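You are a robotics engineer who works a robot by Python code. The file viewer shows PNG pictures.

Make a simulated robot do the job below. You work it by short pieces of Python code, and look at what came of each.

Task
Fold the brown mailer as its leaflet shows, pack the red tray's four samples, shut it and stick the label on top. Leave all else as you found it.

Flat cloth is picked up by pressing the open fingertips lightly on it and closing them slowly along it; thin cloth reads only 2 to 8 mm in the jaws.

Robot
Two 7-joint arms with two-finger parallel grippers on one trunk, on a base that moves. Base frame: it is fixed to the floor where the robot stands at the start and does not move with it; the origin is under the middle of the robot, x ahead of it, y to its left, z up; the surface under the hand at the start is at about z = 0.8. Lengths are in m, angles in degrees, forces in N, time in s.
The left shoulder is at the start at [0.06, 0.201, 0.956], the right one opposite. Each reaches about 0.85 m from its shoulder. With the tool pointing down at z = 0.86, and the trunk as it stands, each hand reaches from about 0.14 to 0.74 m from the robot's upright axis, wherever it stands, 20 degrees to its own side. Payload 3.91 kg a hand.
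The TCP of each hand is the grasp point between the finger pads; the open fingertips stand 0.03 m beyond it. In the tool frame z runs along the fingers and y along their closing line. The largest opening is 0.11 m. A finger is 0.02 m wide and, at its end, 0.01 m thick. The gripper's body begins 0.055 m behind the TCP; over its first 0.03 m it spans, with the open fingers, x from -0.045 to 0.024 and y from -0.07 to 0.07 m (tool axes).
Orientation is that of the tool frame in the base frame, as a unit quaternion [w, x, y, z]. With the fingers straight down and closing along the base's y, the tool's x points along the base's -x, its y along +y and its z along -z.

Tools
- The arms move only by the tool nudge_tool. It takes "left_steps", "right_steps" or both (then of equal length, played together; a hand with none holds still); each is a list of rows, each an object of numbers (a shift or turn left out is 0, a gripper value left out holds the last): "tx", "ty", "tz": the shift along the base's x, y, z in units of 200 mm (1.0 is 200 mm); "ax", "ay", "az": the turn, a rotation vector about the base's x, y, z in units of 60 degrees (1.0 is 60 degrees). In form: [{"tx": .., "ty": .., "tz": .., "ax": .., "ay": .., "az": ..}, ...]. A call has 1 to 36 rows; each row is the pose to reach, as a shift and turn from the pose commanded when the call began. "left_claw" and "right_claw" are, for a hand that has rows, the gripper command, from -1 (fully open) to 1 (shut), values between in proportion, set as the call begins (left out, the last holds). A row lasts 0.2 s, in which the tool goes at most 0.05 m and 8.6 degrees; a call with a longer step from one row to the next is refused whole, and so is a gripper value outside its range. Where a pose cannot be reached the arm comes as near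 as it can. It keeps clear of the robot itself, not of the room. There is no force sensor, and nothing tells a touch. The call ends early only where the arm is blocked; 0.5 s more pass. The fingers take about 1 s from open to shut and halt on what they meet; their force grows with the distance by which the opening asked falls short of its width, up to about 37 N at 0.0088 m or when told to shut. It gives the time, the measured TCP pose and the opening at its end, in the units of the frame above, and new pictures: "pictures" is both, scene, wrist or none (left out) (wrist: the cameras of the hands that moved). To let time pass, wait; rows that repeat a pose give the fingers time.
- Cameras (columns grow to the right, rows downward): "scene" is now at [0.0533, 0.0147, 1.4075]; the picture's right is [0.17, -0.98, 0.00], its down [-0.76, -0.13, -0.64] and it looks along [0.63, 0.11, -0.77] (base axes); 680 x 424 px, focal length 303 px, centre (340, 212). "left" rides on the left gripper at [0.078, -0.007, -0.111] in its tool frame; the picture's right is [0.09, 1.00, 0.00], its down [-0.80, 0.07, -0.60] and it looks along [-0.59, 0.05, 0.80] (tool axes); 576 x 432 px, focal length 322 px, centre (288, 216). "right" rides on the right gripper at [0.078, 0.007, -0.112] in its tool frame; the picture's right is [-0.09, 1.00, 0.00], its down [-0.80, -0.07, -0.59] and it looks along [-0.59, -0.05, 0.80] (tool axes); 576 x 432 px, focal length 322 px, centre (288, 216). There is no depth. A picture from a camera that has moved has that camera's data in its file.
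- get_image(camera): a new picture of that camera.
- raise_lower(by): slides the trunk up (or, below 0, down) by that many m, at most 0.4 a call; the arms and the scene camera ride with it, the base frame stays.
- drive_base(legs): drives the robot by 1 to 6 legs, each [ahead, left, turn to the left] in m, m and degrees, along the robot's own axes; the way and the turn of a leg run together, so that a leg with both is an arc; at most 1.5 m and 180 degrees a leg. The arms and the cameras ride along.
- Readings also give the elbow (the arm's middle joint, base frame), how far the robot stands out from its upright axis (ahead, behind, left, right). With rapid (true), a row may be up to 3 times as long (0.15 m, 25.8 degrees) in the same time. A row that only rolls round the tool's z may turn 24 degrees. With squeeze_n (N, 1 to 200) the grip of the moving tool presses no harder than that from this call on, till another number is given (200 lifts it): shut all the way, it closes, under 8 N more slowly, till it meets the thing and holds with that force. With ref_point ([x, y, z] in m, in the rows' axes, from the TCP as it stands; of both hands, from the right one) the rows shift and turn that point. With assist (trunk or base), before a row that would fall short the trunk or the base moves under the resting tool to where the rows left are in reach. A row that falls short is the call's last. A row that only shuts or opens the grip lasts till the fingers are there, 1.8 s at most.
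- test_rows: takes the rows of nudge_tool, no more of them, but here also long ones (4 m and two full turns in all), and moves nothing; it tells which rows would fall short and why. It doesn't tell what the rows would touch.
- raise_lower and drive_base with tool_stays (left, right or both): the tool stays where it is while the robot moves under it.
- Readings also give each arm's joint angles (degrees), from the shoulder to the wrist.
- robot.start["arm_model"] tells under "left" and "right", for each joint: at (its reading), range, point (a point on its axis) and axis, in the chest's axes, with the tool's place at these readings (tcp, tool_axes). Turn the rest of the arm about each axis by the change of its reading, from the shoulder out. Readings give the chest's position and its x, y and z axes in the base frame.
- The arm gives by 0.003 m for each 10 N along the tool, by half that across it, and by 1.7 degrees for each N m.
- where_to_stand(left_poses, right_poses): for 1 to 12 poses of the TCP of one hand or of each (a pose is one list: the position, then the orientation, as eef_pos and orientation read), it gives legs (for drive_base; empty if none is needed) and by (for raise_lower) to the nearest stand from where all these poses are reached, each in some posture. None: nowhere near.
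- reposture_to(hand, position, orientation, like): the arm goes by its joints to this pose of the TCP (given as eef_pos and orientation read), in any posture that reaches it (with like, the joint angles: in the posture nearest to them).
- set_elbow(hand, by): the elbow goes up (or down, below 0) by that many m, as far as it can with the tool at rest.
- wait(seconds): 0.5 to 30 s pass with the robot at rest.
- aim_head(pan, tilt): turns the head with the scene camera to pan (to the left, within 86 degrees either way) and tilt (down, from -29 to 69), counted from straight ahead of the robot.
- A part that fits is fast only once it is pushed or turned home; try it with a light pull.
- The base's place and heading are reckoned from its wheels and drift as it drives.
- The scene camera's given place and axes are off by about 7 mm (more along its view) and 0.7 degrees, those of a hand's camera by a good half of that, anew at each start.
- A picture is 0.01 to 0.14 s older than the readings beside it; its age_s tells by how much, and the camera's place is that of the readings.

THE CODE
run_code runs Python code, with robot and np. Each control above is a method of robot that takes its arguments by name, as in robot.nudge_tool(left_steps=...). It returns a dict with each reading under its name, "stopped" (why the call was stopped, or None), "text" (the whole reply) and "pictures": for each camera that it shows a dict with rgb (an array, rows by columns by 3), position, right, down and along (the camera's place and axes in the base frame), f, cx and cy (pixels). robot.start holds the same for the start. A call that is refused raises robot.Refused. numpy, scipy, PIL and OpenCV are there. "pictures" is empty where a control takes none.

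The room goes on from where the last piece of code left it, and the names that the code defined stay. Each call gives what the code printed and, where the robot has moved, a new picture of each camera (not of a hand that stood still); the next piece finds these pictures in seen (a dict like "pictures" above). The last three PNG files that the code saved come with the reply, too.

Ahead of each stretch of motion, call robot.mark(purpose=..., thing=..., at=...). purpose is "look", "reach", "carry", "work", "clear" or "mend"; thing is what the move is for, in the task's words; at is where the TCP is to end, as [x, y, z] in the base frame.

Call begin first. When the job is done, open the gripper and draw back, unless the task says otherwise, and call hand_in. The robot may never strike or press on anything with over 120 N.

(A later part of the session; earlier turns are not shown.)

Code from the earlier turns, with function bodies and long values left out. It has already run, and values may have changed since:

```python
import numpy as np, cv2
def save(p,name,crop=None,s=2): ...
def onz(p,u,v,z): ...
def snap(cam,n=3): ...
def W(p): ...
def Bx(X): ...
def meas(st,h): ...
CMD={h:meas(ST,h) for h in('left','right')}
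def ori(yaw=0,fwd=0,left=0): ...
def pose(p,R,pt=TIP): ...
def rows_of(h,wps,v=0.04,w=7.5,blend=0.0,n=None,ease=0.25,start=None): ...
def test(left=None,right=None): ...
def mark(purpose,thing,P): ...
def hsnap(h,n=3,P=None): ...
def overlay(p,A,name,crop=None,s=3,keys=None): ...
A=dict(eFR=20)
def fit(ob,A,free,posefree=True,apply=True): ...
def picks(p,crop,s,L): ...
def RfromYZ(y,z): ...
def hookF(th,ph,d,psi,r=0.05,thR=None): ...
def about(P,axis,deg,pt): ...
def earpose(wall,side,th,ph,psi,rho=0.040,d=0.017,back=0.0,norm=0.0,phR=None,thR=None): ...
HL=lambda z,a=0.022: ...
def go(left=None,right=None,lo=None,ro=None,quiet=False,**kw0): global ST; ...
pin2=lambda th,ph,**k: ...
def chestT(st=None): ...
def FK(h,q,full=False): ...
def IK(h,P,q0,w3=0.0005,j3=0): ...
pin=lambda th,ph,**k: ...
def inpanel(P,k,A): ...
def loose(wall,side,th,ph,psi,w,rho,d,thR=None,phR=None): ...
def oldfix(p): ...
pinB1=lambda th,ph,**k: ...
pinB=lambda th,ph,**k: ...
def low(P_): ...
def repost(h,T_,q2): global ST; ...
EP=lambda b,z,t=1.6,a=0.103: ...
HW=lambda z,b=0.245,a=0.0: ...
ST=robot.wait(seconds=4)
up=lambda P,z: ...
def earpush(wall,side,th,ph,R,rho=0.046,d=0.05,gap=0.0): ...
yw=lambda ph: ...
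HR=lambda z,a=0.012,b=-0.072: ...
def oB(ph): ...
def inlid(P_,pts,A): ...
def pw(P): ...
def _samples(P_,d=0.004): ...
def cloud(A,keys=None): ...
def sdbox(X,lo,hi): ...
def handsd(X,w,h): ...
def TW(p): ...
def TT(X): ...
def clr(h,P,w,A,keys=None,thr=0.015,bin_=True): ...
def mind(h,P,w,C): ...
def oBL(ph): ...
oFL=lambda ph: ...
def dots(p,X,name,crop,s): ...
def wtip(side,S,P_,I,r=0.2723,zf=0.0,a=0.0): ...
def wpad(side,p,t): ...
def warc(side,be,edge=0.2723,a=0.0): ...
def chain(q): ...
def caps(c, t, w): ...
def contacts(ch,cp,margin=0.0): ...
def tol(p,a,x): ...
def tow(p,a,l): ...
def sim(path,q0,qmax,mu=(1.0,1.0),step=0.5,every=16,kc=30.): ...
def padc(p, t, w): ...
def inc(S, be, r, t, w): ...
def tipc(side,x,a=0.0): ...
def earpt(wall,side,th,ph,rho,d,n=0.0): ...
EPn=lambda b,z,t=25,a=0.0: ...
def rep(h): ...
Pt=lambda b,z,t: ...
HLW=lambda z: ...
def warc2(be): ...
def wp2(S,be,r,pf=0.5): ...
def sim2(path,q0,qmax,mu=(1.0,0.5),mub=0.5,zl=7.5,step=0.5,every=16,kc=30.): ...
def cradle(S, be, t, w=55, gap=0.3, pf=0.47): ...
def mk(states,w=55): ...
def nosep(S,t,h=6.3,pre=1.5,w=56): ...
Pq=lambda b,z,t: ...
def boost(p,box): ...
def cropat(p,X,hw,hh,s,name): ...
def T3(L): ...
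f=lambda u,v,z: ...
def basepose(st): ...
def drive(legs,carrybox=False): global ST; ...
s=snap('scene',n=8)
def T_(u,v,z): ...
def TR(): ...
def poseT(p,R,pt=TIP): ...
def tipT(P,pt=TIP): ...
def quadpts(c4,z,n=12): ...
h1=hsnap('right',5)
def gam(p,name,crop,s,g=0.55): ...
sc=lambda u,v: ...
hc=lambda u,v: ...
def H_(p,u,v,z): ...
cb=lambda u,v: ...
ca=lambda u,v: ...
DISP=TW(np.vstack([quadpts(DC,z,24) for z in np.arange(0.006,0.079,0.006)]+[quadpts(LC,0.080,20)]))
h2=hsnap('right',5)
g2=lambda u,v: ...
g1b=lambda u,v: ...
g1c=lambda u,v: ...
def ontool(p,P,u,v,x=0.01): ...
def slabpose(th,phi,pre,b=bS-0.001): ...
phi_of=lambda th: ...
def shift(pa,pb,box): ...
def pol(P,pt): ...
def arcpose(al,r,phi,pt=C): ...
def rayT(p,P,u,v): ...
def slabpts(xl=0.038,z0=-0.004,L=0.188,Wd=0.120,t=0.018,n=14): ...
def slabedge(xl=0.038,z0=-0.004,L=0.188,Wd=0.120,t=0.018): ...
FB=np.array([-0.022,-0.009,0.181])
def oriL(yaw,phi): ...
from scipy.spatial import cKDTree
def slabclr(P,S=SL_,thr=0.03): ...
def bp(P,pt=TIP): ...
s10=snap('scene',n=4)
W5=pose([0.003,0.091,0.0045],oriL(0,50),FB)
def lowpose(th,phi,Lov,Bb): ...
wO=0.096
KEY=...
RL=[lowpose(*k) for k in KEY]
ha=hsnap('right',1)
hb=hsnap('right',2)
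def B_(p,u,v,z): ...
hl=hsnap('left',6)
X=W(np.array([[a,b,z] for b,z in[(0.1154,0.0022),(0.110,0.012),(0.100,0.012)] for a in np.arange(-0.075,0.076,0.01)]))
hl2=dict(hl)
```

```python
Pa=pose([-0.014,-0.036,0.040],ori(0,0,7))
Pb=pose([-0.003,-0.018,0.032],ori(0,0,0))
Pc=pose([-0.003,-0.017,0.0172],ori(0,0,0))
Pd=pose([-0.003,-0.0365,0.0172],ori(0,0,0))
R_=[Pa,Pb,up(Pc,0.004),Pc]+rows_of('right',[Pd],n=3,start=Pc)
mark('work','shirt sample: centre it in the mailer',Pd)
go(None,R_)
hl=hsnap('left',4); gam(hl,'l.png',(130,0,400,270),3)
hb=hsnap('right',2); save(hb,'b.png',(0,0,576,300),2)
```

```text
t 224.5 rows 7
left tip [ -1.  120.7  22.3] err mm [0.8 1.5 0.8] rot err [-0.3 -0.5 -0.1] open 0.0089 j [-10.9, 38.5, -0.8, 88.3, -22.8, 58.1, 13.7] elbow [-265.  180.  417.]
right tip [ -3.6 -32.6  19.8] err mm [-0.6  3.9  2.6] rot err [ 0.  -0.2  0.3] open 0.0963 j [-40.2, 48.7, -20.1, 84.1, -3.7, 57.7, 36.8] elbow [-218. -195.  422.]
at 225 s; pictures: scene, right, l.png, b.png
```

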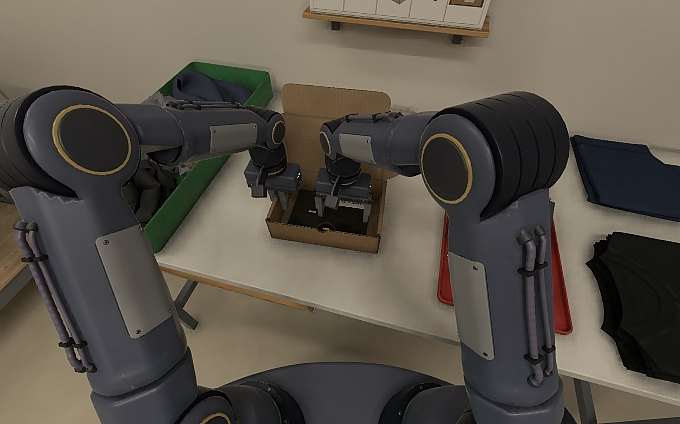

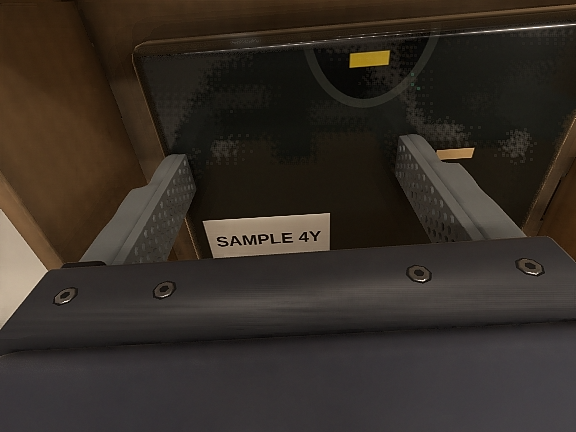

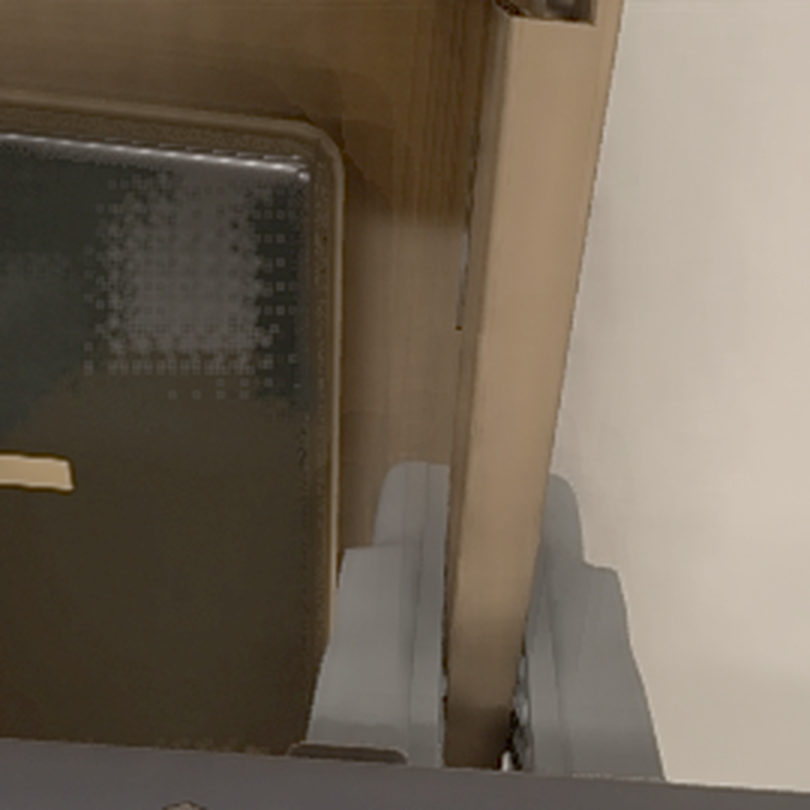

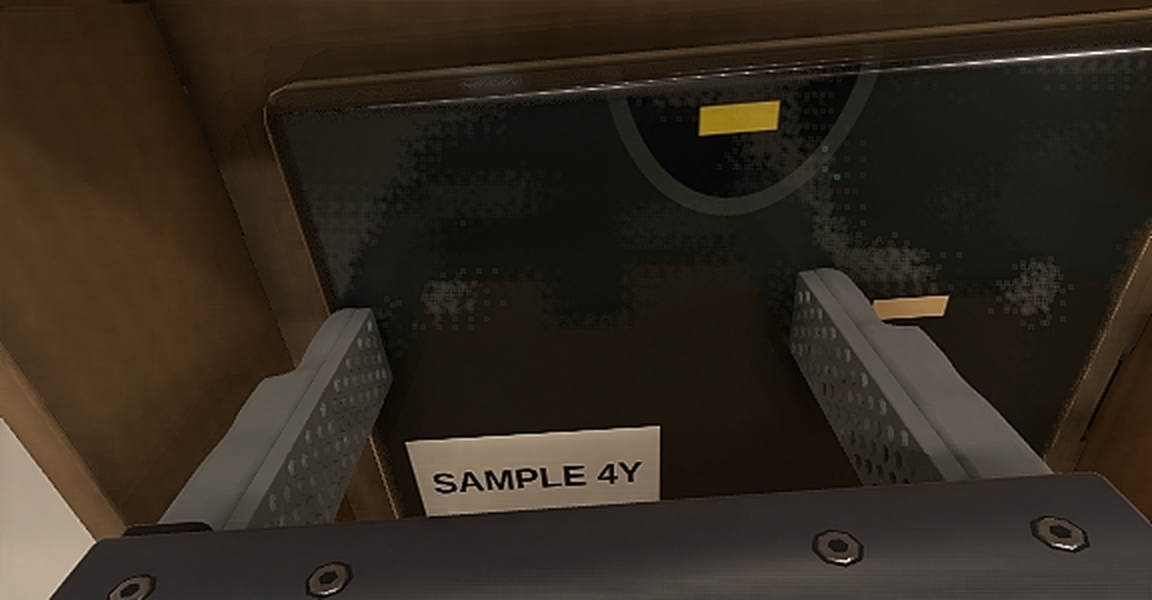

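```python
def rect(c4):
    c4=np.array(c4,float);c=c4.mean(0);e1=(c4[0]-c4[3]+c4[1]-c4[2])/2;e2=(c4[0]-c4[1]+c4[3]-c4[2])/2
    an=np.degrees(np.arctan2(e1[1],e1[0]));an2=np.degrees(np.arctan2(e2[1],e2[0]))-90
    return c[:2].round(1),round((an*np.linalg.norm(e1)+an2*np.linalg.norm(e2))/(np.linalg.norm(e1)+np.linalg.norm(e2)),1),round(np.linalg.norm(e1),1),round(np.linalg.norm(e2),1)
ITEM={}
for nm,L,z in(('green',[(245,460),(445,548),(355,818),(140,735)],0.016),('shades',[(530,630),(1082,745),(1125,995),(540,868)],0.014),('blue',[(128,72),(340,130),(295,375),(78,308)],0.019)):
    ITEM[nm]=rect([H_(s10,440+u/10,205+v/10,z) for u,v in L]);print(nm,ITEM[nm])
c,an,_,_=ITEM['green']
G0=poseT([c[0]/1000,c[1]/1000,0.065],ori(an,0,0))
Rr=rows_of('right',[pose([-0.006,-0.04,0.115],ori(0,0,0)),pose([-0.06,-0.24,0.125],ori(-12,0,0)),G0],v=0.045,blend=0.04)
LW=pose([0.078,0.228,0.185],ori(-90,0,-10))
Lr=rows_of('left',[pose([0.0,0.120,0.105],ori(0,0,0)),pose([0.005,0.225,0.17],ori(-55,0,-6)),LW],v=0.045,w=8,blend=0.035)
Lr=[CMD['left']]*2+Lr
print(len(Lr),len(Rr))
n=max(len(Lr),len(Rr));test(Lr+[Lr[-1]]*(n-len(Lr)),Rr+[Rr[-1]]*(n-len(Rr)))
for P in Lr: print('L',bp(P),clr('left',P,0.026,A,thr=0.015))
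for P in Rr: print('R',bp(P),clr('right',P,0.096,A,thr=0.015),round(mind('right',P,0.07,DISP)*1000))
print(IK('left',LW,np.array(ST['left_joint angles']),j3=0))
```

```text
green (array([ -57. , -374.6]), np.float64(-13.6), np.float64(74.0), np.float64(43.6))
shades (array([ -67. , -478.2]), np.float64(1.4), np.float64(55.0), np.float64(109.9))
blue (array([  47. , -352.3]), np.float64(-6.1), np.float64(73.6), np.float64(48.9))
18 11
every row is in reach
L [ -1.7 119.2  21.5] ['fing-eFL 12', 'fing-eBL 12', 'fing-SL 9', 'fing-PL 9', 'fing-IL 10']
L [ -1.7 119.2  21.5] ['fing-eFL 12', 'fing-eBL 12', 'fing-SL 9', 'fing-PL 9', 'fing-IL 10']
L [ -1.3 119.4  42. ] ['fing-eFL 13', 'fing-eBL 13', 'fing-SL 9', 'fing-PL 9', 'fing-IL 10']
L [ -0.8 119.7  69. ] ['fing-SL 10', 'fing-PL 10', 'fing-IL 10']
L [  0.1 124.8 100.1] []
L [  0.9 134.7 113.9] []
L [  1.7 149.1 123. ] []
L [  2.5 163.7 132. ] []
L [  3.2 178.2 141. ] []
L [  3.8 192.8 150. ] []
L [  4.4 207.4 159.1] []
L [  7.9 219.2 167. ] []
L [ 18.1 225.1 172.4] []
L [ 33.6 226.2 175.8] []
L [ 48.3 226.8 178.9] []
L [ 60.6 227.3 181.4] []
L [ 70.5 227.7 183.4] []
L [ 78. 228. 185.] []
R [ -3.7 -37.3  38.6] [] 250
R [ -4.6 -38.4  69.2] [] 257
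R [ -8.5 -49.9 105.8] [] 259
R [-18.9 -87.9 117.4] [] 226
R [ -29.9 -128.5  119.4] [] 187
R [ -40.9 -169.1  121.5] [] 151
R [ -51.9 -209.8  123.2] [] 120
R [ -63.9 -249.   114.7] [] 95
R [ -75.5 -280.9   94.7] [] 84
R [ -84.5 -304.5   77.2] [] 85
R [ -90.8 -320.9   65. ] [] 87
(array([ -1.1152,  48.2198,   0.0126,  33.152 , -10.34  , 100.3238, -99.6654]), np.float64(5.8339291593877286e-08))
at 225 s; pictures: scene
```

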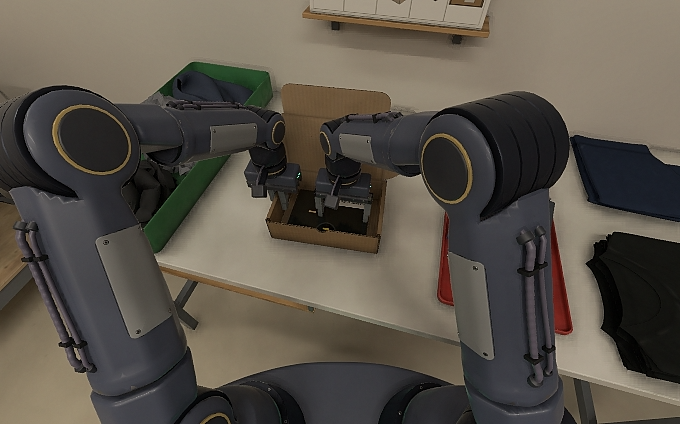

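```python
Rr=rows_of('right',[pose([-0.006,-0.036,0.115],ori(0,0,0)),pose([-0.06,-0.24,0.125],ori(-12,0,0)),G0],blend=0.04,n=15)
mark('reach','hang tags sample',G0)
go(Lr,Rr,lo=0.026,ro=0.064)
hg=hsnap('right',4); save(hg,'g.png',(0,0,576,300),2.2)
```

```text
t 228.6 rows 18
left tip [ 78.5 227.9 185.2] err mm [ 0.5 -0.1  0.2] rot err [-0.2 -0.2 -0.3] open 0.0258 j [4.2, 48.2, 17.2, 33.9, -22.9, 101.1, -95.8] elbow [-231.  230.  360.]
right tip [ -92.4 -321.    65.6] err mm [-1.7 -0.1  0.6] rot err [ 0.2 -0.   0.3] open 0.0641 j [-30.5, 7.8, -36.4, 118.0, -18.6, 54.8, 33.4] elbow [-342. -388.  484.]
at 229 s; pictures: scene, right, left, g.png
```

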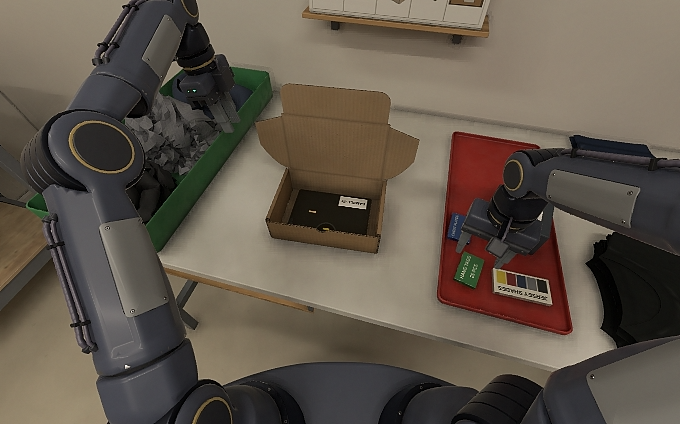

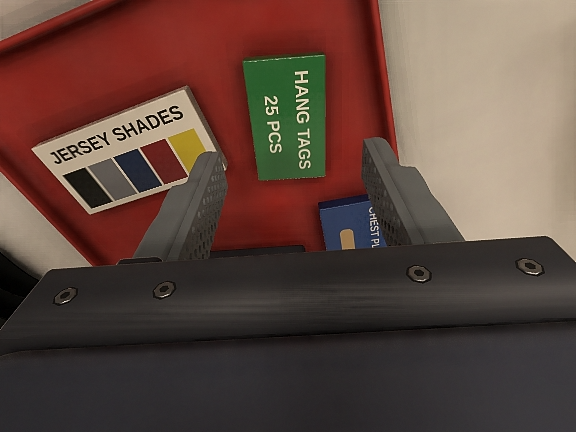

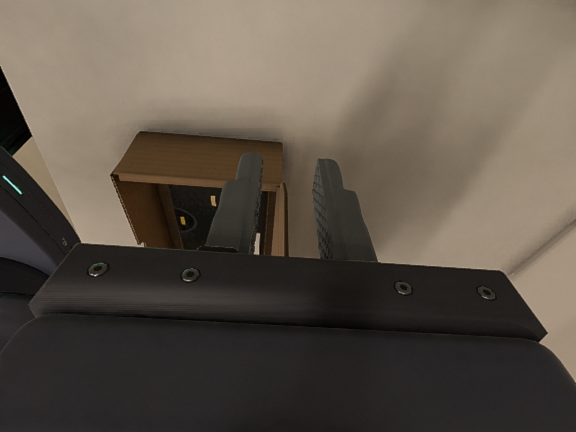

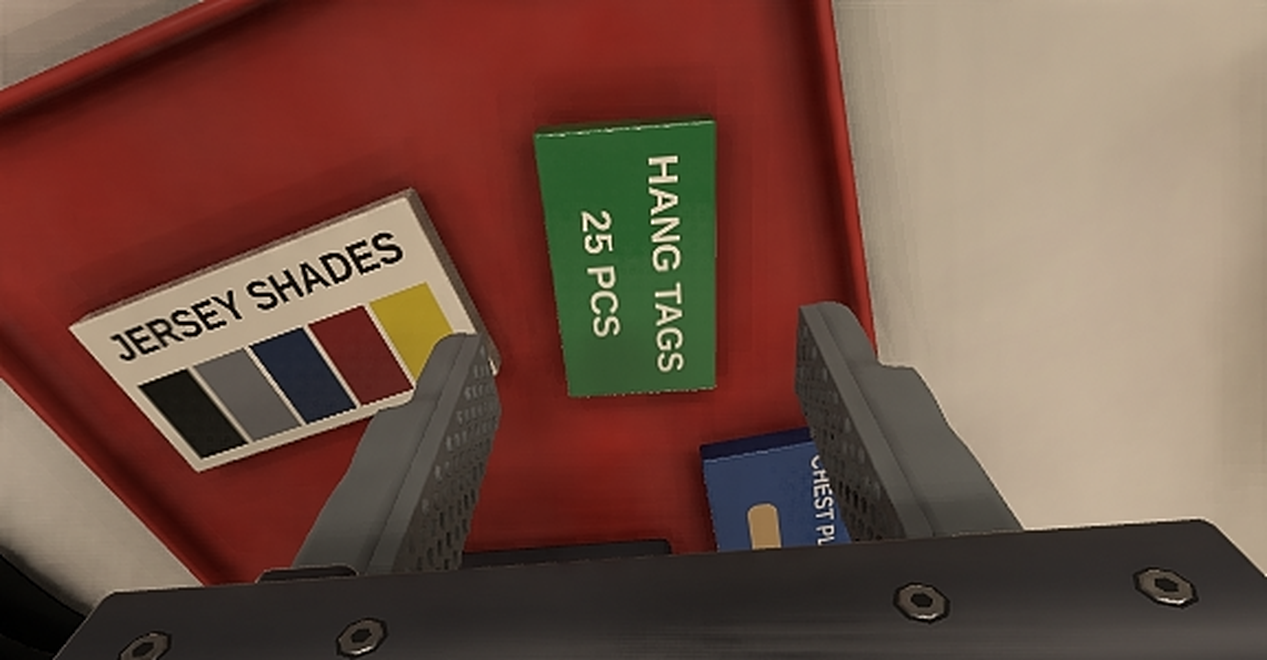

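```python
for z in(0.010,0.014):
    print(z,'green',rect([H_(hg,u/2.2,v/2.2,z) for u,v in[(716,388),(568,396),(535,134),(715,121)]]))
    print(z,'shades',[H_(hg,u/2.2,v/2.2,z)[:2] for u,v in[(405,195),(70,328),(198,471),(485,362)]])
    print(z,'blue near',H_(hg,703/2.2,459/2.2,z),H_(hg,808/2.2,443/2.2,z))
print('blue bottom',H_(hg,700/2.2,446/2.2,0.002),'shades bottom',H_(hg,412/2.2,188/2.2,0.002),'green bottom',H_(hg,535/2.2,128/2.2,0.002),H_(hg,716/2.2,118/2.2,0.002))
print('rim left',H_(hg,825/2.2,150/2.2,0.015),H_(hg,848/2.2,290/2.2,0.015))
sB=snap('scene',n=6); overlay(sB,A,'d.png',(245,70,425,265),5)
```

```text
0.01 green (array([ -56.9, -377. ]), np.float64(-14.8), np.float64(74.6), np.float64(45.0))
0.01 shades [array([ -95.9, -426.5]), array([ -93.7, -536.3]), array([ -39.4, -535.3]), array([ -45.6, -427.8])]
0.01 blue near [   9.6 -375.3   10. ] [  14.4 -341.3   10. ]
0.014 green (array([ -58.4, -376.6]), np.float64(-14.8), np.float64(73.0), np.float64(44.1))
0.014 shades [array([ -96.5, -425. ]), array([ -94.4, -532.5]), array([ -41.2, -531.6]), array([ -47.3, -426.3])]
0.014 blue near [   6.8 -374.9   14. ] [  11.5 -341.6   14. ]
blue bottom [   9.8 -375.6    2. ] shades bottom [ -95.6 -426.8    2. ] green bottom [ -98.7 -389.8    2. ] [ -86.3 -345.3    2. ]
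rim left [ -73.6 -322.6   15. ] [ -36.  -322.4   15. ]
at 229 s; pictures: d.png
```

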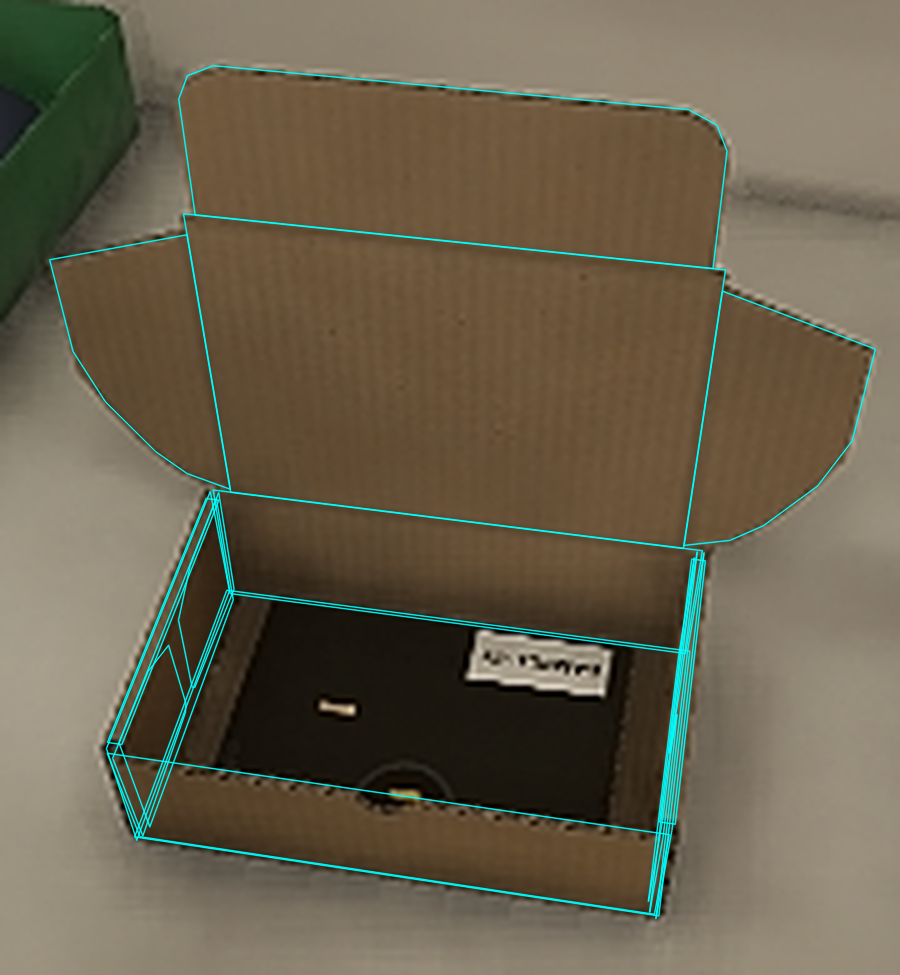

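```python
G1=poseT([-0.057,-0.377,0.0045],ori(-14.8,0,0))
go(None,rows_of('right',[up(G1,0.03),G1],v=0.025,blend=0.01),ro=0.058,quiet=True)
print(tipT(meas(ST,'right')))
go(None,[G1],ro=0.0,quiet=True); print(ST['right_opening'],tipT(meas(ST,'right')))
assert 0.038<ST['right_opening']<0.05
Pp=pose([0.004,-0.007,0.0228],ori(0,0,0))
Rr=rows_of('right',[up(G1,0.06),pose([-0.055,-0.23,0.112],ori(-14,0,0)),pose([0.002,-0.012,0.108],ori(0,0,0)),Pp],v=0.045,blend=0.045)
print([(bp(P).round().tolist(),clr('right',P,0.045,A,thr=0.02)) for P in Rr if clr('right',P,0.045,A,thr=0.02)])
X=np.array([[x,y,z] for x in np.linspace(-0.037,0.037,8) for y in np.linspace(-0.023,0.023,5) for z in(0.024,0.033)])
print(min(min([99]+list(slabclr(P,X,0.05)[0].values())) for P in Rr[:-1]))
mark('carry','hang tags sample into the mailer',Pp)
go(None,Rr)
hb=hsnap('right',2); save(hb,'b.png',(0,0,576,300),2)
```

```text
[-0.0581 -0.379   0.0046]
0.0437 [-0.0581 -0.3786  0.0051]
[]
33
t 234.3 rows 12
left tip [ 78.9 228.5 183.8] err mm [ 0.9  0.5 -1.2] rot err [-0.2 -0.2 -0.1] open 0.0258 j [4.3, 47.9, 17.2, 34.5, -22.8, 100.7, -95.5] elbow [-230.  232.  363.]
right tip [ 3.3 -4.8 22.7] err mm [-0.7  2.2 -0.1] rot err [0.1 0.  0.3] open 0.0437 j [-41.4, 52.4, -20.0, 78.3, -2.2, 60.5, 37.9] elbow [-213. -175.  414.]
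at 234 s; pictures: scene, right, b.png
```

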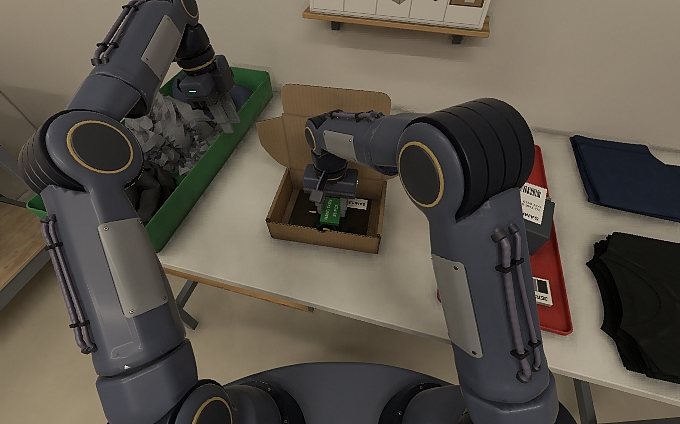

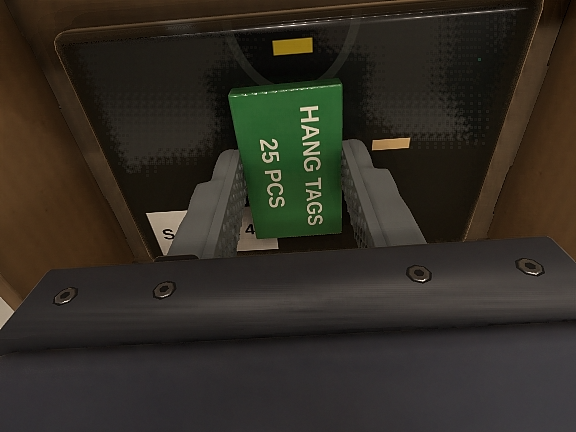

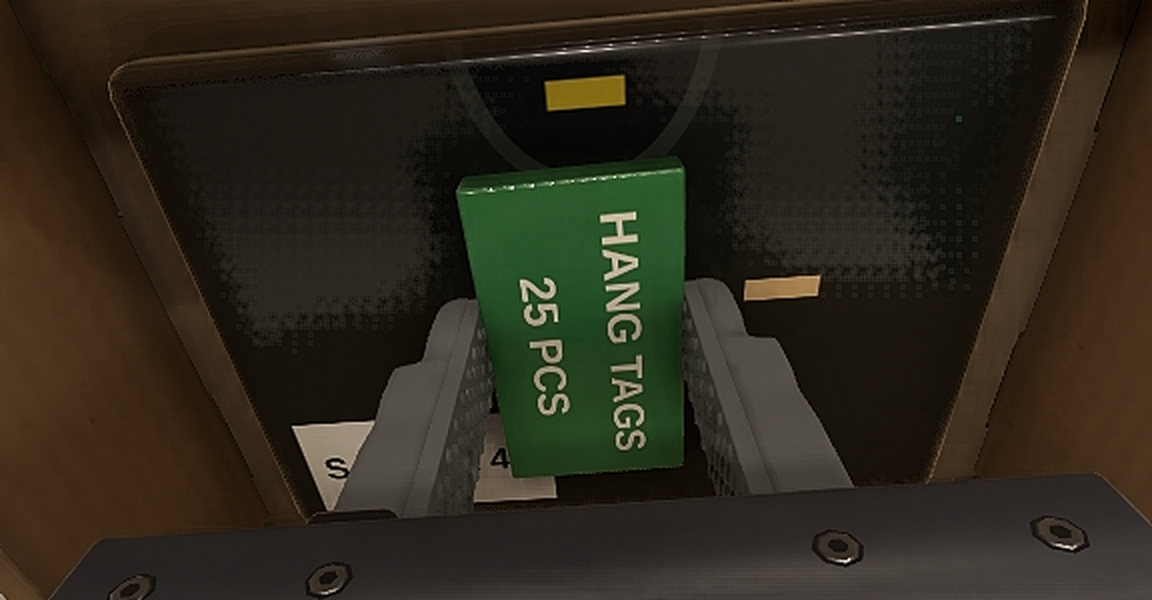

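```python
S0=poseT([-0.068,-0.481,0.06],ori(-88.5,0,0))
Rr=rows_of('right',[pose([0.002,-0.008,0.112],ori(0,0,0)),pose([-0.07,-0.27,0.125],ori(-58,0,0)),S0],v=0.045,w=8,blend=0.04)
test(None,Rr)
print([(bp(P).round().tolist(),clr('right',P,0.07,A,thr=0.02)) for P in Rr if clr('right',P,0.07,A,thr=0.02)],min(mind('right',P,0.07,DISP+TR()@[0.012,0.002,0]) for P in Rr))
mark('clear','hang tags sample',CMD['right'])
go(None,[CMD['right']],ro=0.070,quiet=True)
mark('reach','jersey shades sample',S0)
go(None,Rr)
hg=hsnap('right',4); save(hg,'g.png',(0,0,576,300),2.2)
```

```text
every row is in reach
[] 0.04900945249429973
t 239.7 rows 16
left tip [ 78.1 226.7 184.3] err mm [ 0.1 -1.3 -0.7] rot err [-0.2 -0.2 -0.1] open 0.0258 j [4.3, 48.1, 17.2, 34.3, -22.8, 100.8, -95.6] elbow [-230.  230.  364.]
right tip [-112.3 -425.6   58.8] err mm [-0.1  0.1 -1.2] rot err [-0.3  0.1 -0.2] open 0.0697 j [-33.5, 2.1, -57.6, 117.9, -20.9, 54.3, 91.0] elbow [-368. -410.  477.]
at 240 s; pictures: scene, right, g.png
```

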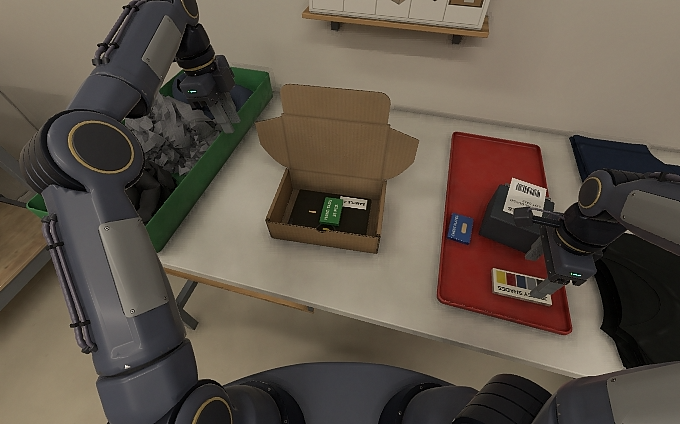

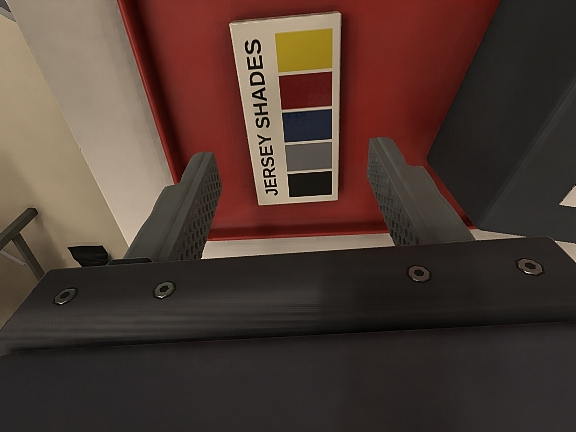

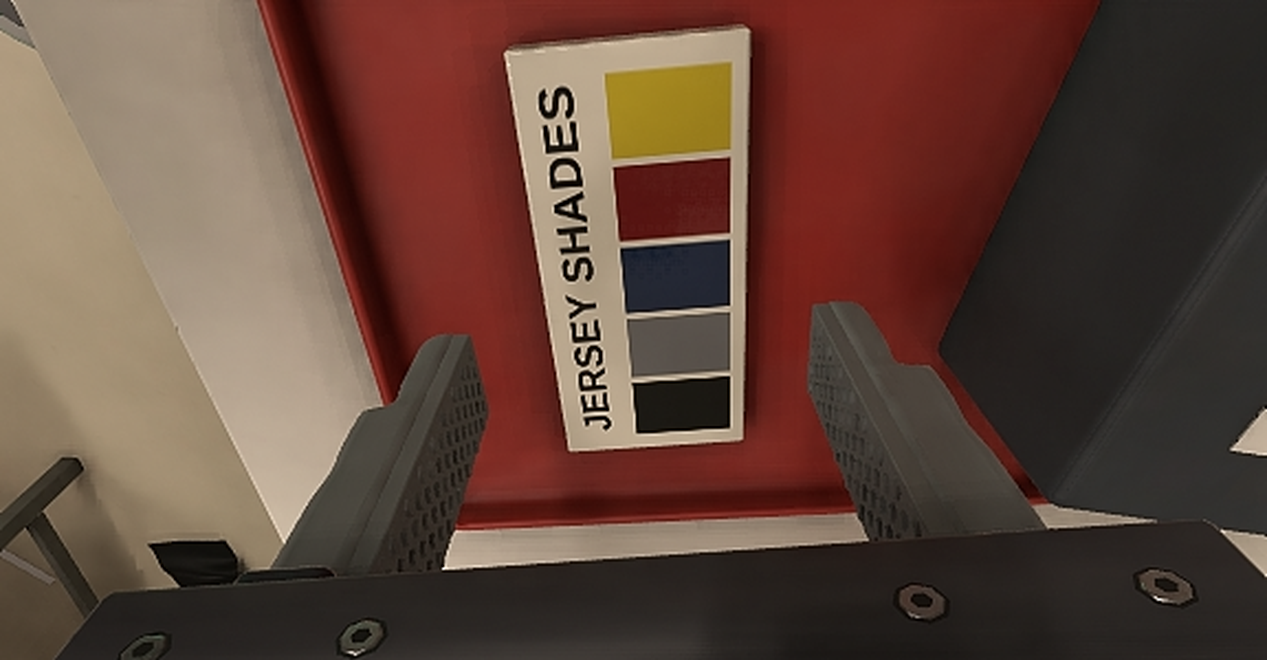

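```python
c,an,l1,l2=rect([H_(hg,u/2.2,v/2.2,0.010) for u,v in[(750,30),(744,440),(568,451),(505,54)]]);print(c,an,l1,l2)
assert abs(c[0]+68)<5 and abs(c[1]+481)<6
G1=poseT([c[0]/1000,c[1]/1000,0.0045],ori(-90+an,0,0))
go(None,rows_of('right',[up(G1,0.028),G1],v=0.025,blend=0.01),quiet=True)
print(tipT(meas(ST,'right')))
go(None,[G1],ro=0.0,quiet=True); print(ST['right_opening'],tipT(meas(ST,'right')))
assert 0.048<ST['right_opening']<0.06
Pp=pose([0.003,0.061,0.0226],ori(0,0,0))
Rr=rows_of('right',[poseT([c[0]/1000-0.004,c[1]/1000+0.01,0.085],ori(-86,0,0)),pose([-0.06,-0.20,0.122],ori(-32,0,0)),pose([0.0,0.055,0.112],ori(0,0,0)),Pp],v=0.045,w=8,blend=0.045)
test(None,Rr)
print([(bp(P).round().tolist(),clr('right',P,0.055,A,thr=0.02)) for P in Rr if clr('right',P,0.055,A,thr=0.02)])
X=np.array([[x,y,z] for x in np.linspace(-0.055,0.055,12) for y in np.linspace(-0.028,0.028,6) for z in(0.024,0.033)])
cl=[min([99]+list(slabclr(P,X,0.05)[0].values())) for P in Rr[:-1]];print(cl)
assert min(cl)>12
mark('carry','jersey shades sample into the mailer',Pp)
go(None,Rr)
hb=hsnap('right',2); save(hb,'b.png',(0,0,576,300),2)
```

```text
[ -67.5 -482.2] 0.7 54.9 109.0
[-0.0688 -0.48    0.0033]
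0.0536 [-0.0684 -0.4811  0.0047]
every row is in reach
[([2.0, 60.0, 43.0], ['fing-PL 19', 'fing-IL 19']), ([3.0, 61.0, 23.0], ['fing-eFL 20', 'fing-eBL 19', 'fing-SL 20', 'fing-PL 13', 'fing-IL 13'])]
[99, 99, 48, 44, 43, 42, 44, 99, 99, 99, 49, 43, 42, 41, 39, 39, 30, 24, 23]
t 246.9 rows 20
left tip [ 78.9 229.  184.7] err mm [ 0.9  1.  -0.3] rot err [-0.2 -0.2 -0.1] open 0.0258 j [4.3, 47.9, 17.2, 34.4, -22.8, 100.8, -95.5] elbow [-230.  232.  362.]
right tip [ 2.3 62.6 23. ] err mm [-0.7  1.6  0.4] rot err [ 0.  -0.2  0.1] open 0.0536 j [-45.0, 60.9, -20.1, 65.3, 0.8, 66.5, 41.9] elbow [-211. -128.  380.]
at 247 s; pictures: scene, right, b.png
```

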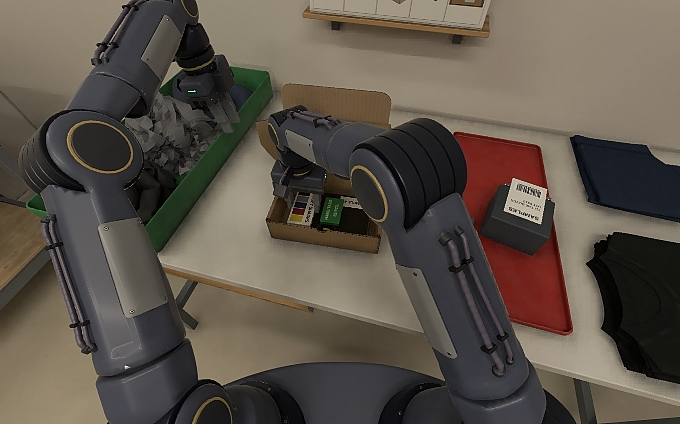

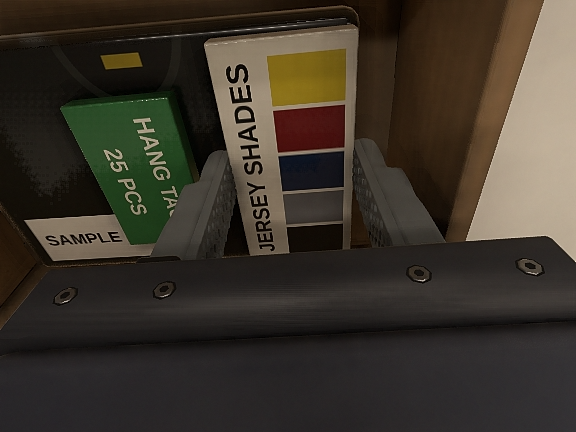

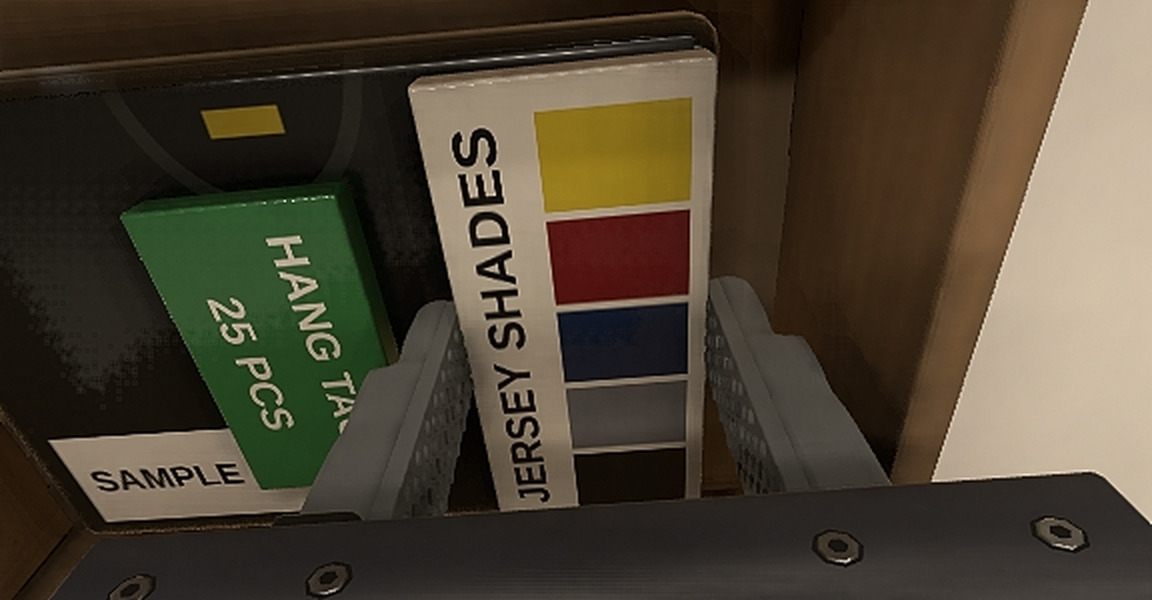

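```python
DISP=DISP+TR()@np.array([0.012,0.002,0]); tD=cKDTree(DISP)
B0=poseT([0.047,-0.354,0.075],ori(83,0,0))
Rr=rows_of('right',[pose([0.002,0.060,0.115],ori(0,0,0)),pose([-0.02,-0.20,0.13],ori(52,0,0)),B0],v=0.045,w=8,blend=0.04)
test(None,Rr)
print([(bp(P).round().tolist(),clr('right',P,0.063,A,thr=0.018)) for P in Rr if clr('right',P,0.063,A,thr=0.018)],min(mind('right',P,0.063,DISP) for P in Rr))
mark('clear','jersey shades sample',CMD['right'])
go(None,[CMD['right']],ro=0.063,quiet=True)
```

```text
every row is in reach
[([3.0, 61.0, 44.0], ['fing-eFL 18', 'fing-eBL 18', 'fing-PL 14', 'fing-IL 14']), ([2.0, 60.0, 73.0], ['fing-PL 15', 'fing-IL 15'])] 0.03563697065546466
at 248 s; pictures: scene, right
```

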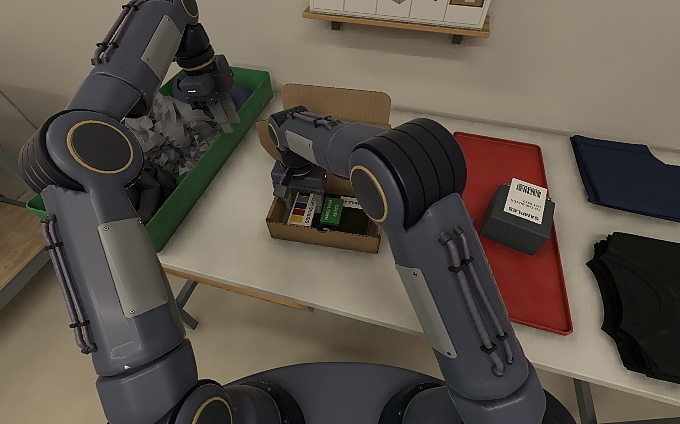

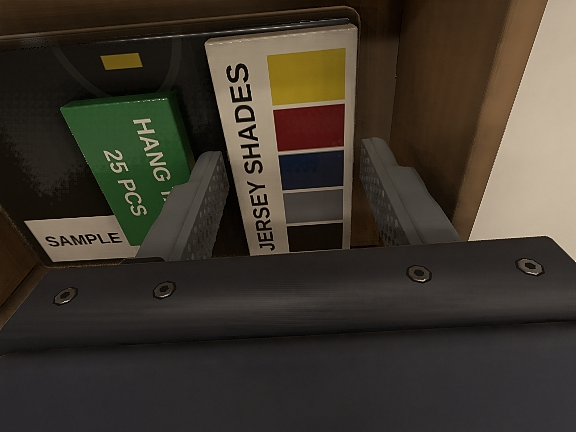

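```python
mark('reach','chest plates sample',B0)
go(None,Rr)
hg=hsnap('right',4); save(hg,'g.png',(0,0,576,300),2.2)
```

```text
t 251.5 rows 14
left tip [ 78.2 227.9 184.2] err mm [ 0.2 -0.1 -0.8] rot err [-0.2 -0.2 -0.1] open 0.0258 j [4.2, 48.0, 17.2, 34.2, -22.8, 101.0, -95.6] elbow [-230.  231.  363.]
right tip [  13.7 -310.2   73.4] err mm [-1.   0.5 -1.6] rot err [ 0.2  0.2 -0.2] open 0.0629 j [-10.0, 22.4, -16.3, 95.8, -15.5, 61.8, -65.5] elbow [-257. -367.  458.]
at 252 s; pictures: scene, right, g.png
```

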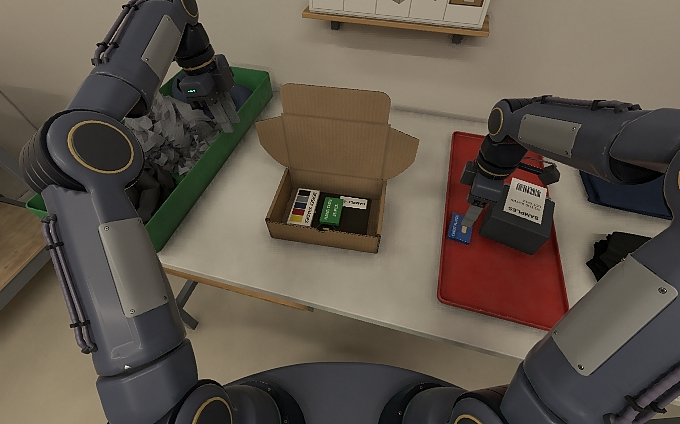

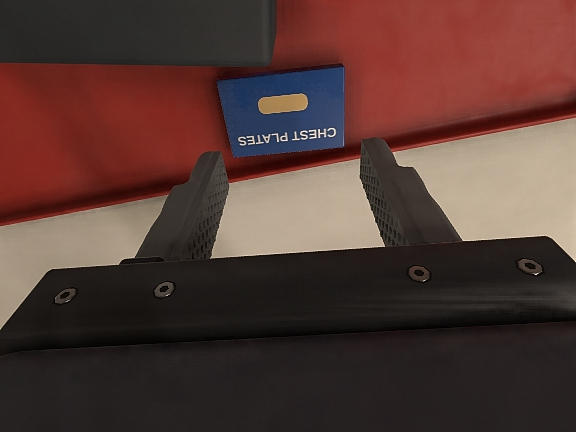

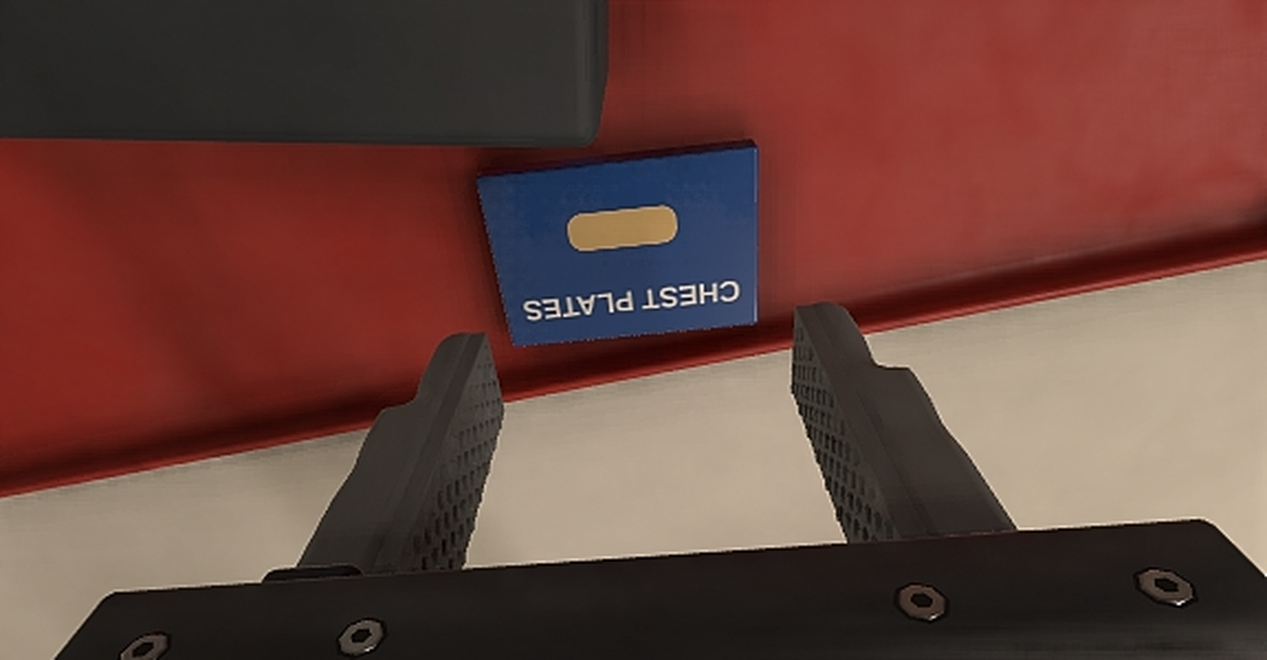

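```python
c,an,l1,l2=rect([H_(hg,u/2.2,v/2.2,0.010) for u,v in[(513,346),(478,179),(758,147),(756,323)]]);print(c,an,l1,l2)
assert abs(c[0]-47)<6 and abs(c[1]+354)<6
G1=poseT([c[0]/1000,c[1]/1000,0.0045],ori(90+an,0,0))
print('disp clearance',mind('right',G1,0.092,DISP))
assert mind('right',G1,0.092,DISP)>0.012
go(None,[up(G1,0.062),up(G1,0.048),up(G1,0.03),up(G1,0.012),G1],ro=0.092,quiet=True)
print(tipT(meas(ST,'right')),ST['right_opening'])
go(None,[G1],ro=0.0,quiet=True); print(ST['right_opening'],tipT(meas(ST,'right')))
assert 0.068<ST['right_opening']<0.08
Pp=pose([-0.001,-0.062,0.0226],ori(90,0,0))
Rr=rows_of('right',[poseT([c[0]/1000-0.004,c[1]/1000+0.004,0.06],ori(90+an,0,0)),pose([-0.012,-0.19,0.116],ori(86,0,0)),pose([-0.005,-0.064,0.112],ori(90,0,0)),Pp],v=0.045,w=8,blend=0.04)
test(None,Rr)
print([(bp(P).round().tolist(),clr('right',P,0.075,A,thr=0.02)) for P in Rr if clr('right',P,0.075,A,thr=0.02)])
X=np.array([[x,y,z] for x in np.linspace(-0.025,0.025,6) for y in np.linspace(-0.038,0.038,8) for z in(0.024,0.033)])
cl=[min([99]+list(slabclr(P,X,0.05)[0].values())) for P in Rr[:-1]];print(cl)
assert min(cl)>12
mark('carry','chest plates sample into the mailer',Pp)
go(None,Rr)
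hb=hsnap('right',2); save(hb,'b.png',(0,0,576,300),2)
```

```text
[  49.7 -354.6] -6.7 74.1 49.1
disp clearance 0.020823769701420067
[ 0.0487 -0.354   0.0043] 0.0916
0.0737 [ 0.0483 -0.354   0.0045]
every row is in reach
[([-5.0, -222.0, 101.0], ['body-fR 16']), ([-6.0, -90.0, 111.0], ['body-lid 19', 'body-tuck 20']), ([-4.0, -64.0, 80.0], ['body-lid 16', 'body-tuck 18']), ([-2.0, -62.0, 46.0], ['body-lid 14']), ([-1.0, -62.0, 23.0], ['body-lid 13'])]
[20, 33, 99, 99, 46, 38, 35, 28, 29]
t 256.8 rows 10
left tip [ 78.5 228.4 184.8] err mm [ 0.5  0.4 -0.2] rot err [-0.1 -0.3 -0.1] open 0.0258 j [4.3, 47.9, 17.2, 34.5, -22.8, 100.8, -95.5] elbow [-232.  232.  362.]
right tip [ -2.2 -62.7  22.1] err mm [-1.2 -0.7 -0.5] rot err [0.2 0.  0. ] open 0.0737 j [-30.3, 44.1, -8.3, 88.0, -14.7, 57.3, -47.9] elbow [-201. -241.  424.]
at 257 s; pictures: scene, right, b.png
```

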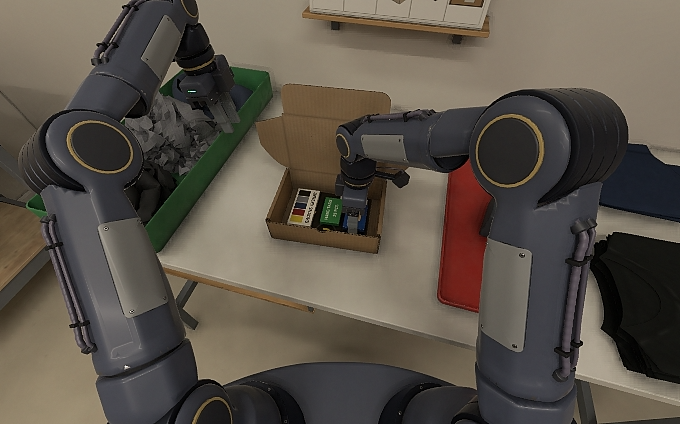

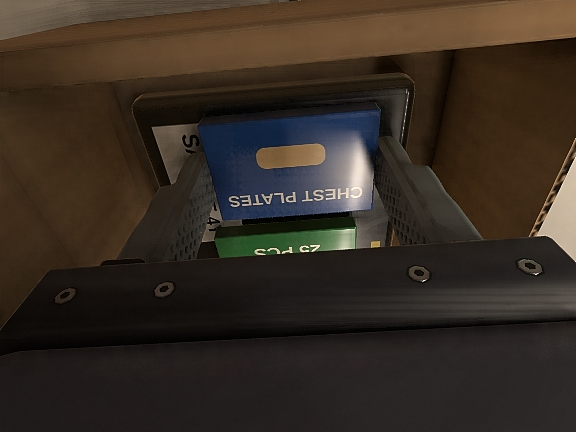

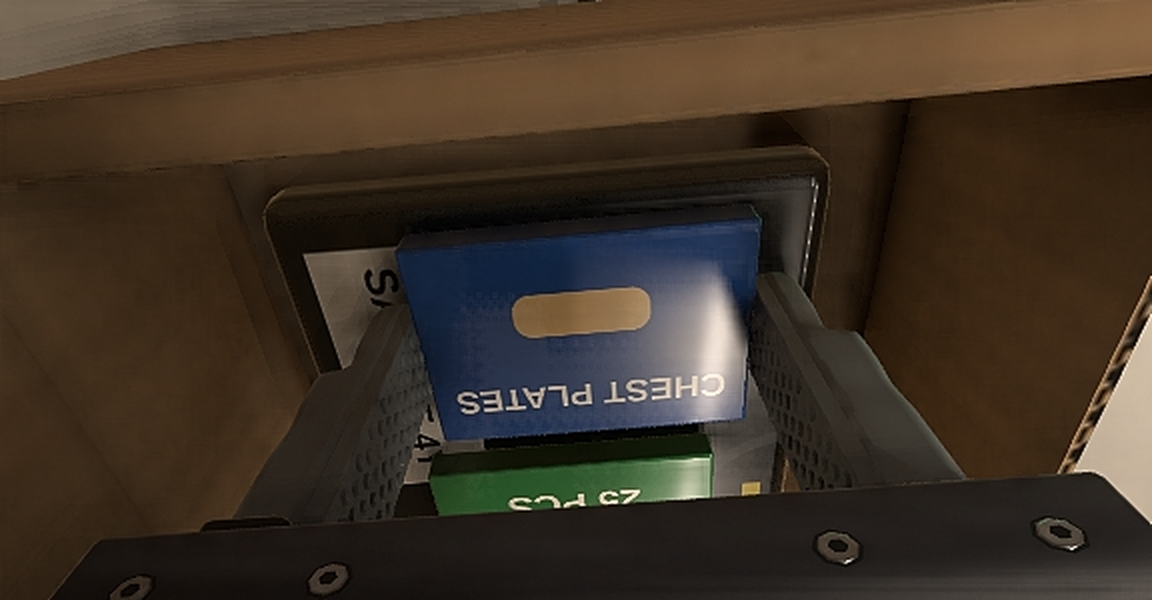

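```python
RW=pose([0.082,-0.228,0.185],ori(90,0,10))
Rr=rows_of('right',[pose([-0.006,-0.062,0.115],ori(90,0,0)),pose([-0.008,-0.235,0.165],ori(90,0,8)),RW],v=0.042,w=8,blend=0.04)
test(None,Rr)
print([(bp(P).round().tolist(),clr('right',P,0.084,A,thr=0.018)) for P in Rr if clr('right',P,0.084,A,thr=0.018)])
```

```text
every row is in reach
[([-2.0, -62.0, 44.0], ['body-lid 14']), ([-4.0, -62.0, 74.0], ['body-lid 16', 'body-tuck 18'])]
at 257 s; pictures: scene
```

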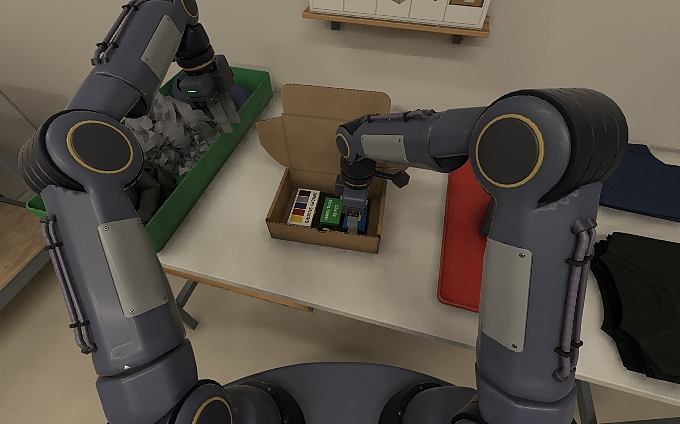

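```python
mark('clear','chest plates sample',CMD['right'])
go(None,[CMD['right']],ro=0.083,quiet=True)
mark('reach',"mailer's lid side flaps",RW)
go(None,Rr)
hR=hsnap('right',5); hL=hsnap('left',5); sC=snap('scene',n=6)
overlay(hR,A,'r.png',(100,60,480,280),3,keys=['F','B','lid','fR','SR','PR'])
overlay(hL,A,'l.png',(90,60,470,280),3,keys=['F','B','lid','fL','SL','PL'])
overlay(sC,A,'d.png',(235,70,435,265),5,keys=['lid','tuck','fL','fR','F'])
```

```text
t 260.0 rows 10
left tip [ 78.7 227.9 184.9] err mm [ 0.7 -0.1 -0.1] rot err [-0.1 -0.3 -0.1] open 0.0258 j [4.3, 47.9, 17.2, 34.5, -22.8, 100.8, -95.5] elbow [-231.  228.  363.]
right tip [  80.5 -228.8  184.3] err mm [-1.5 -0.8 -0.7] rot err [-0.1  0.   0.1] open 0.0827 j [-12.2, 29.4, -10.7, 67.4, -5.1, 82.5, -77.6] elbow [-225. -342.  449.]
at 260 s; pictures: scene, right, r.png, l.png, d.png
```

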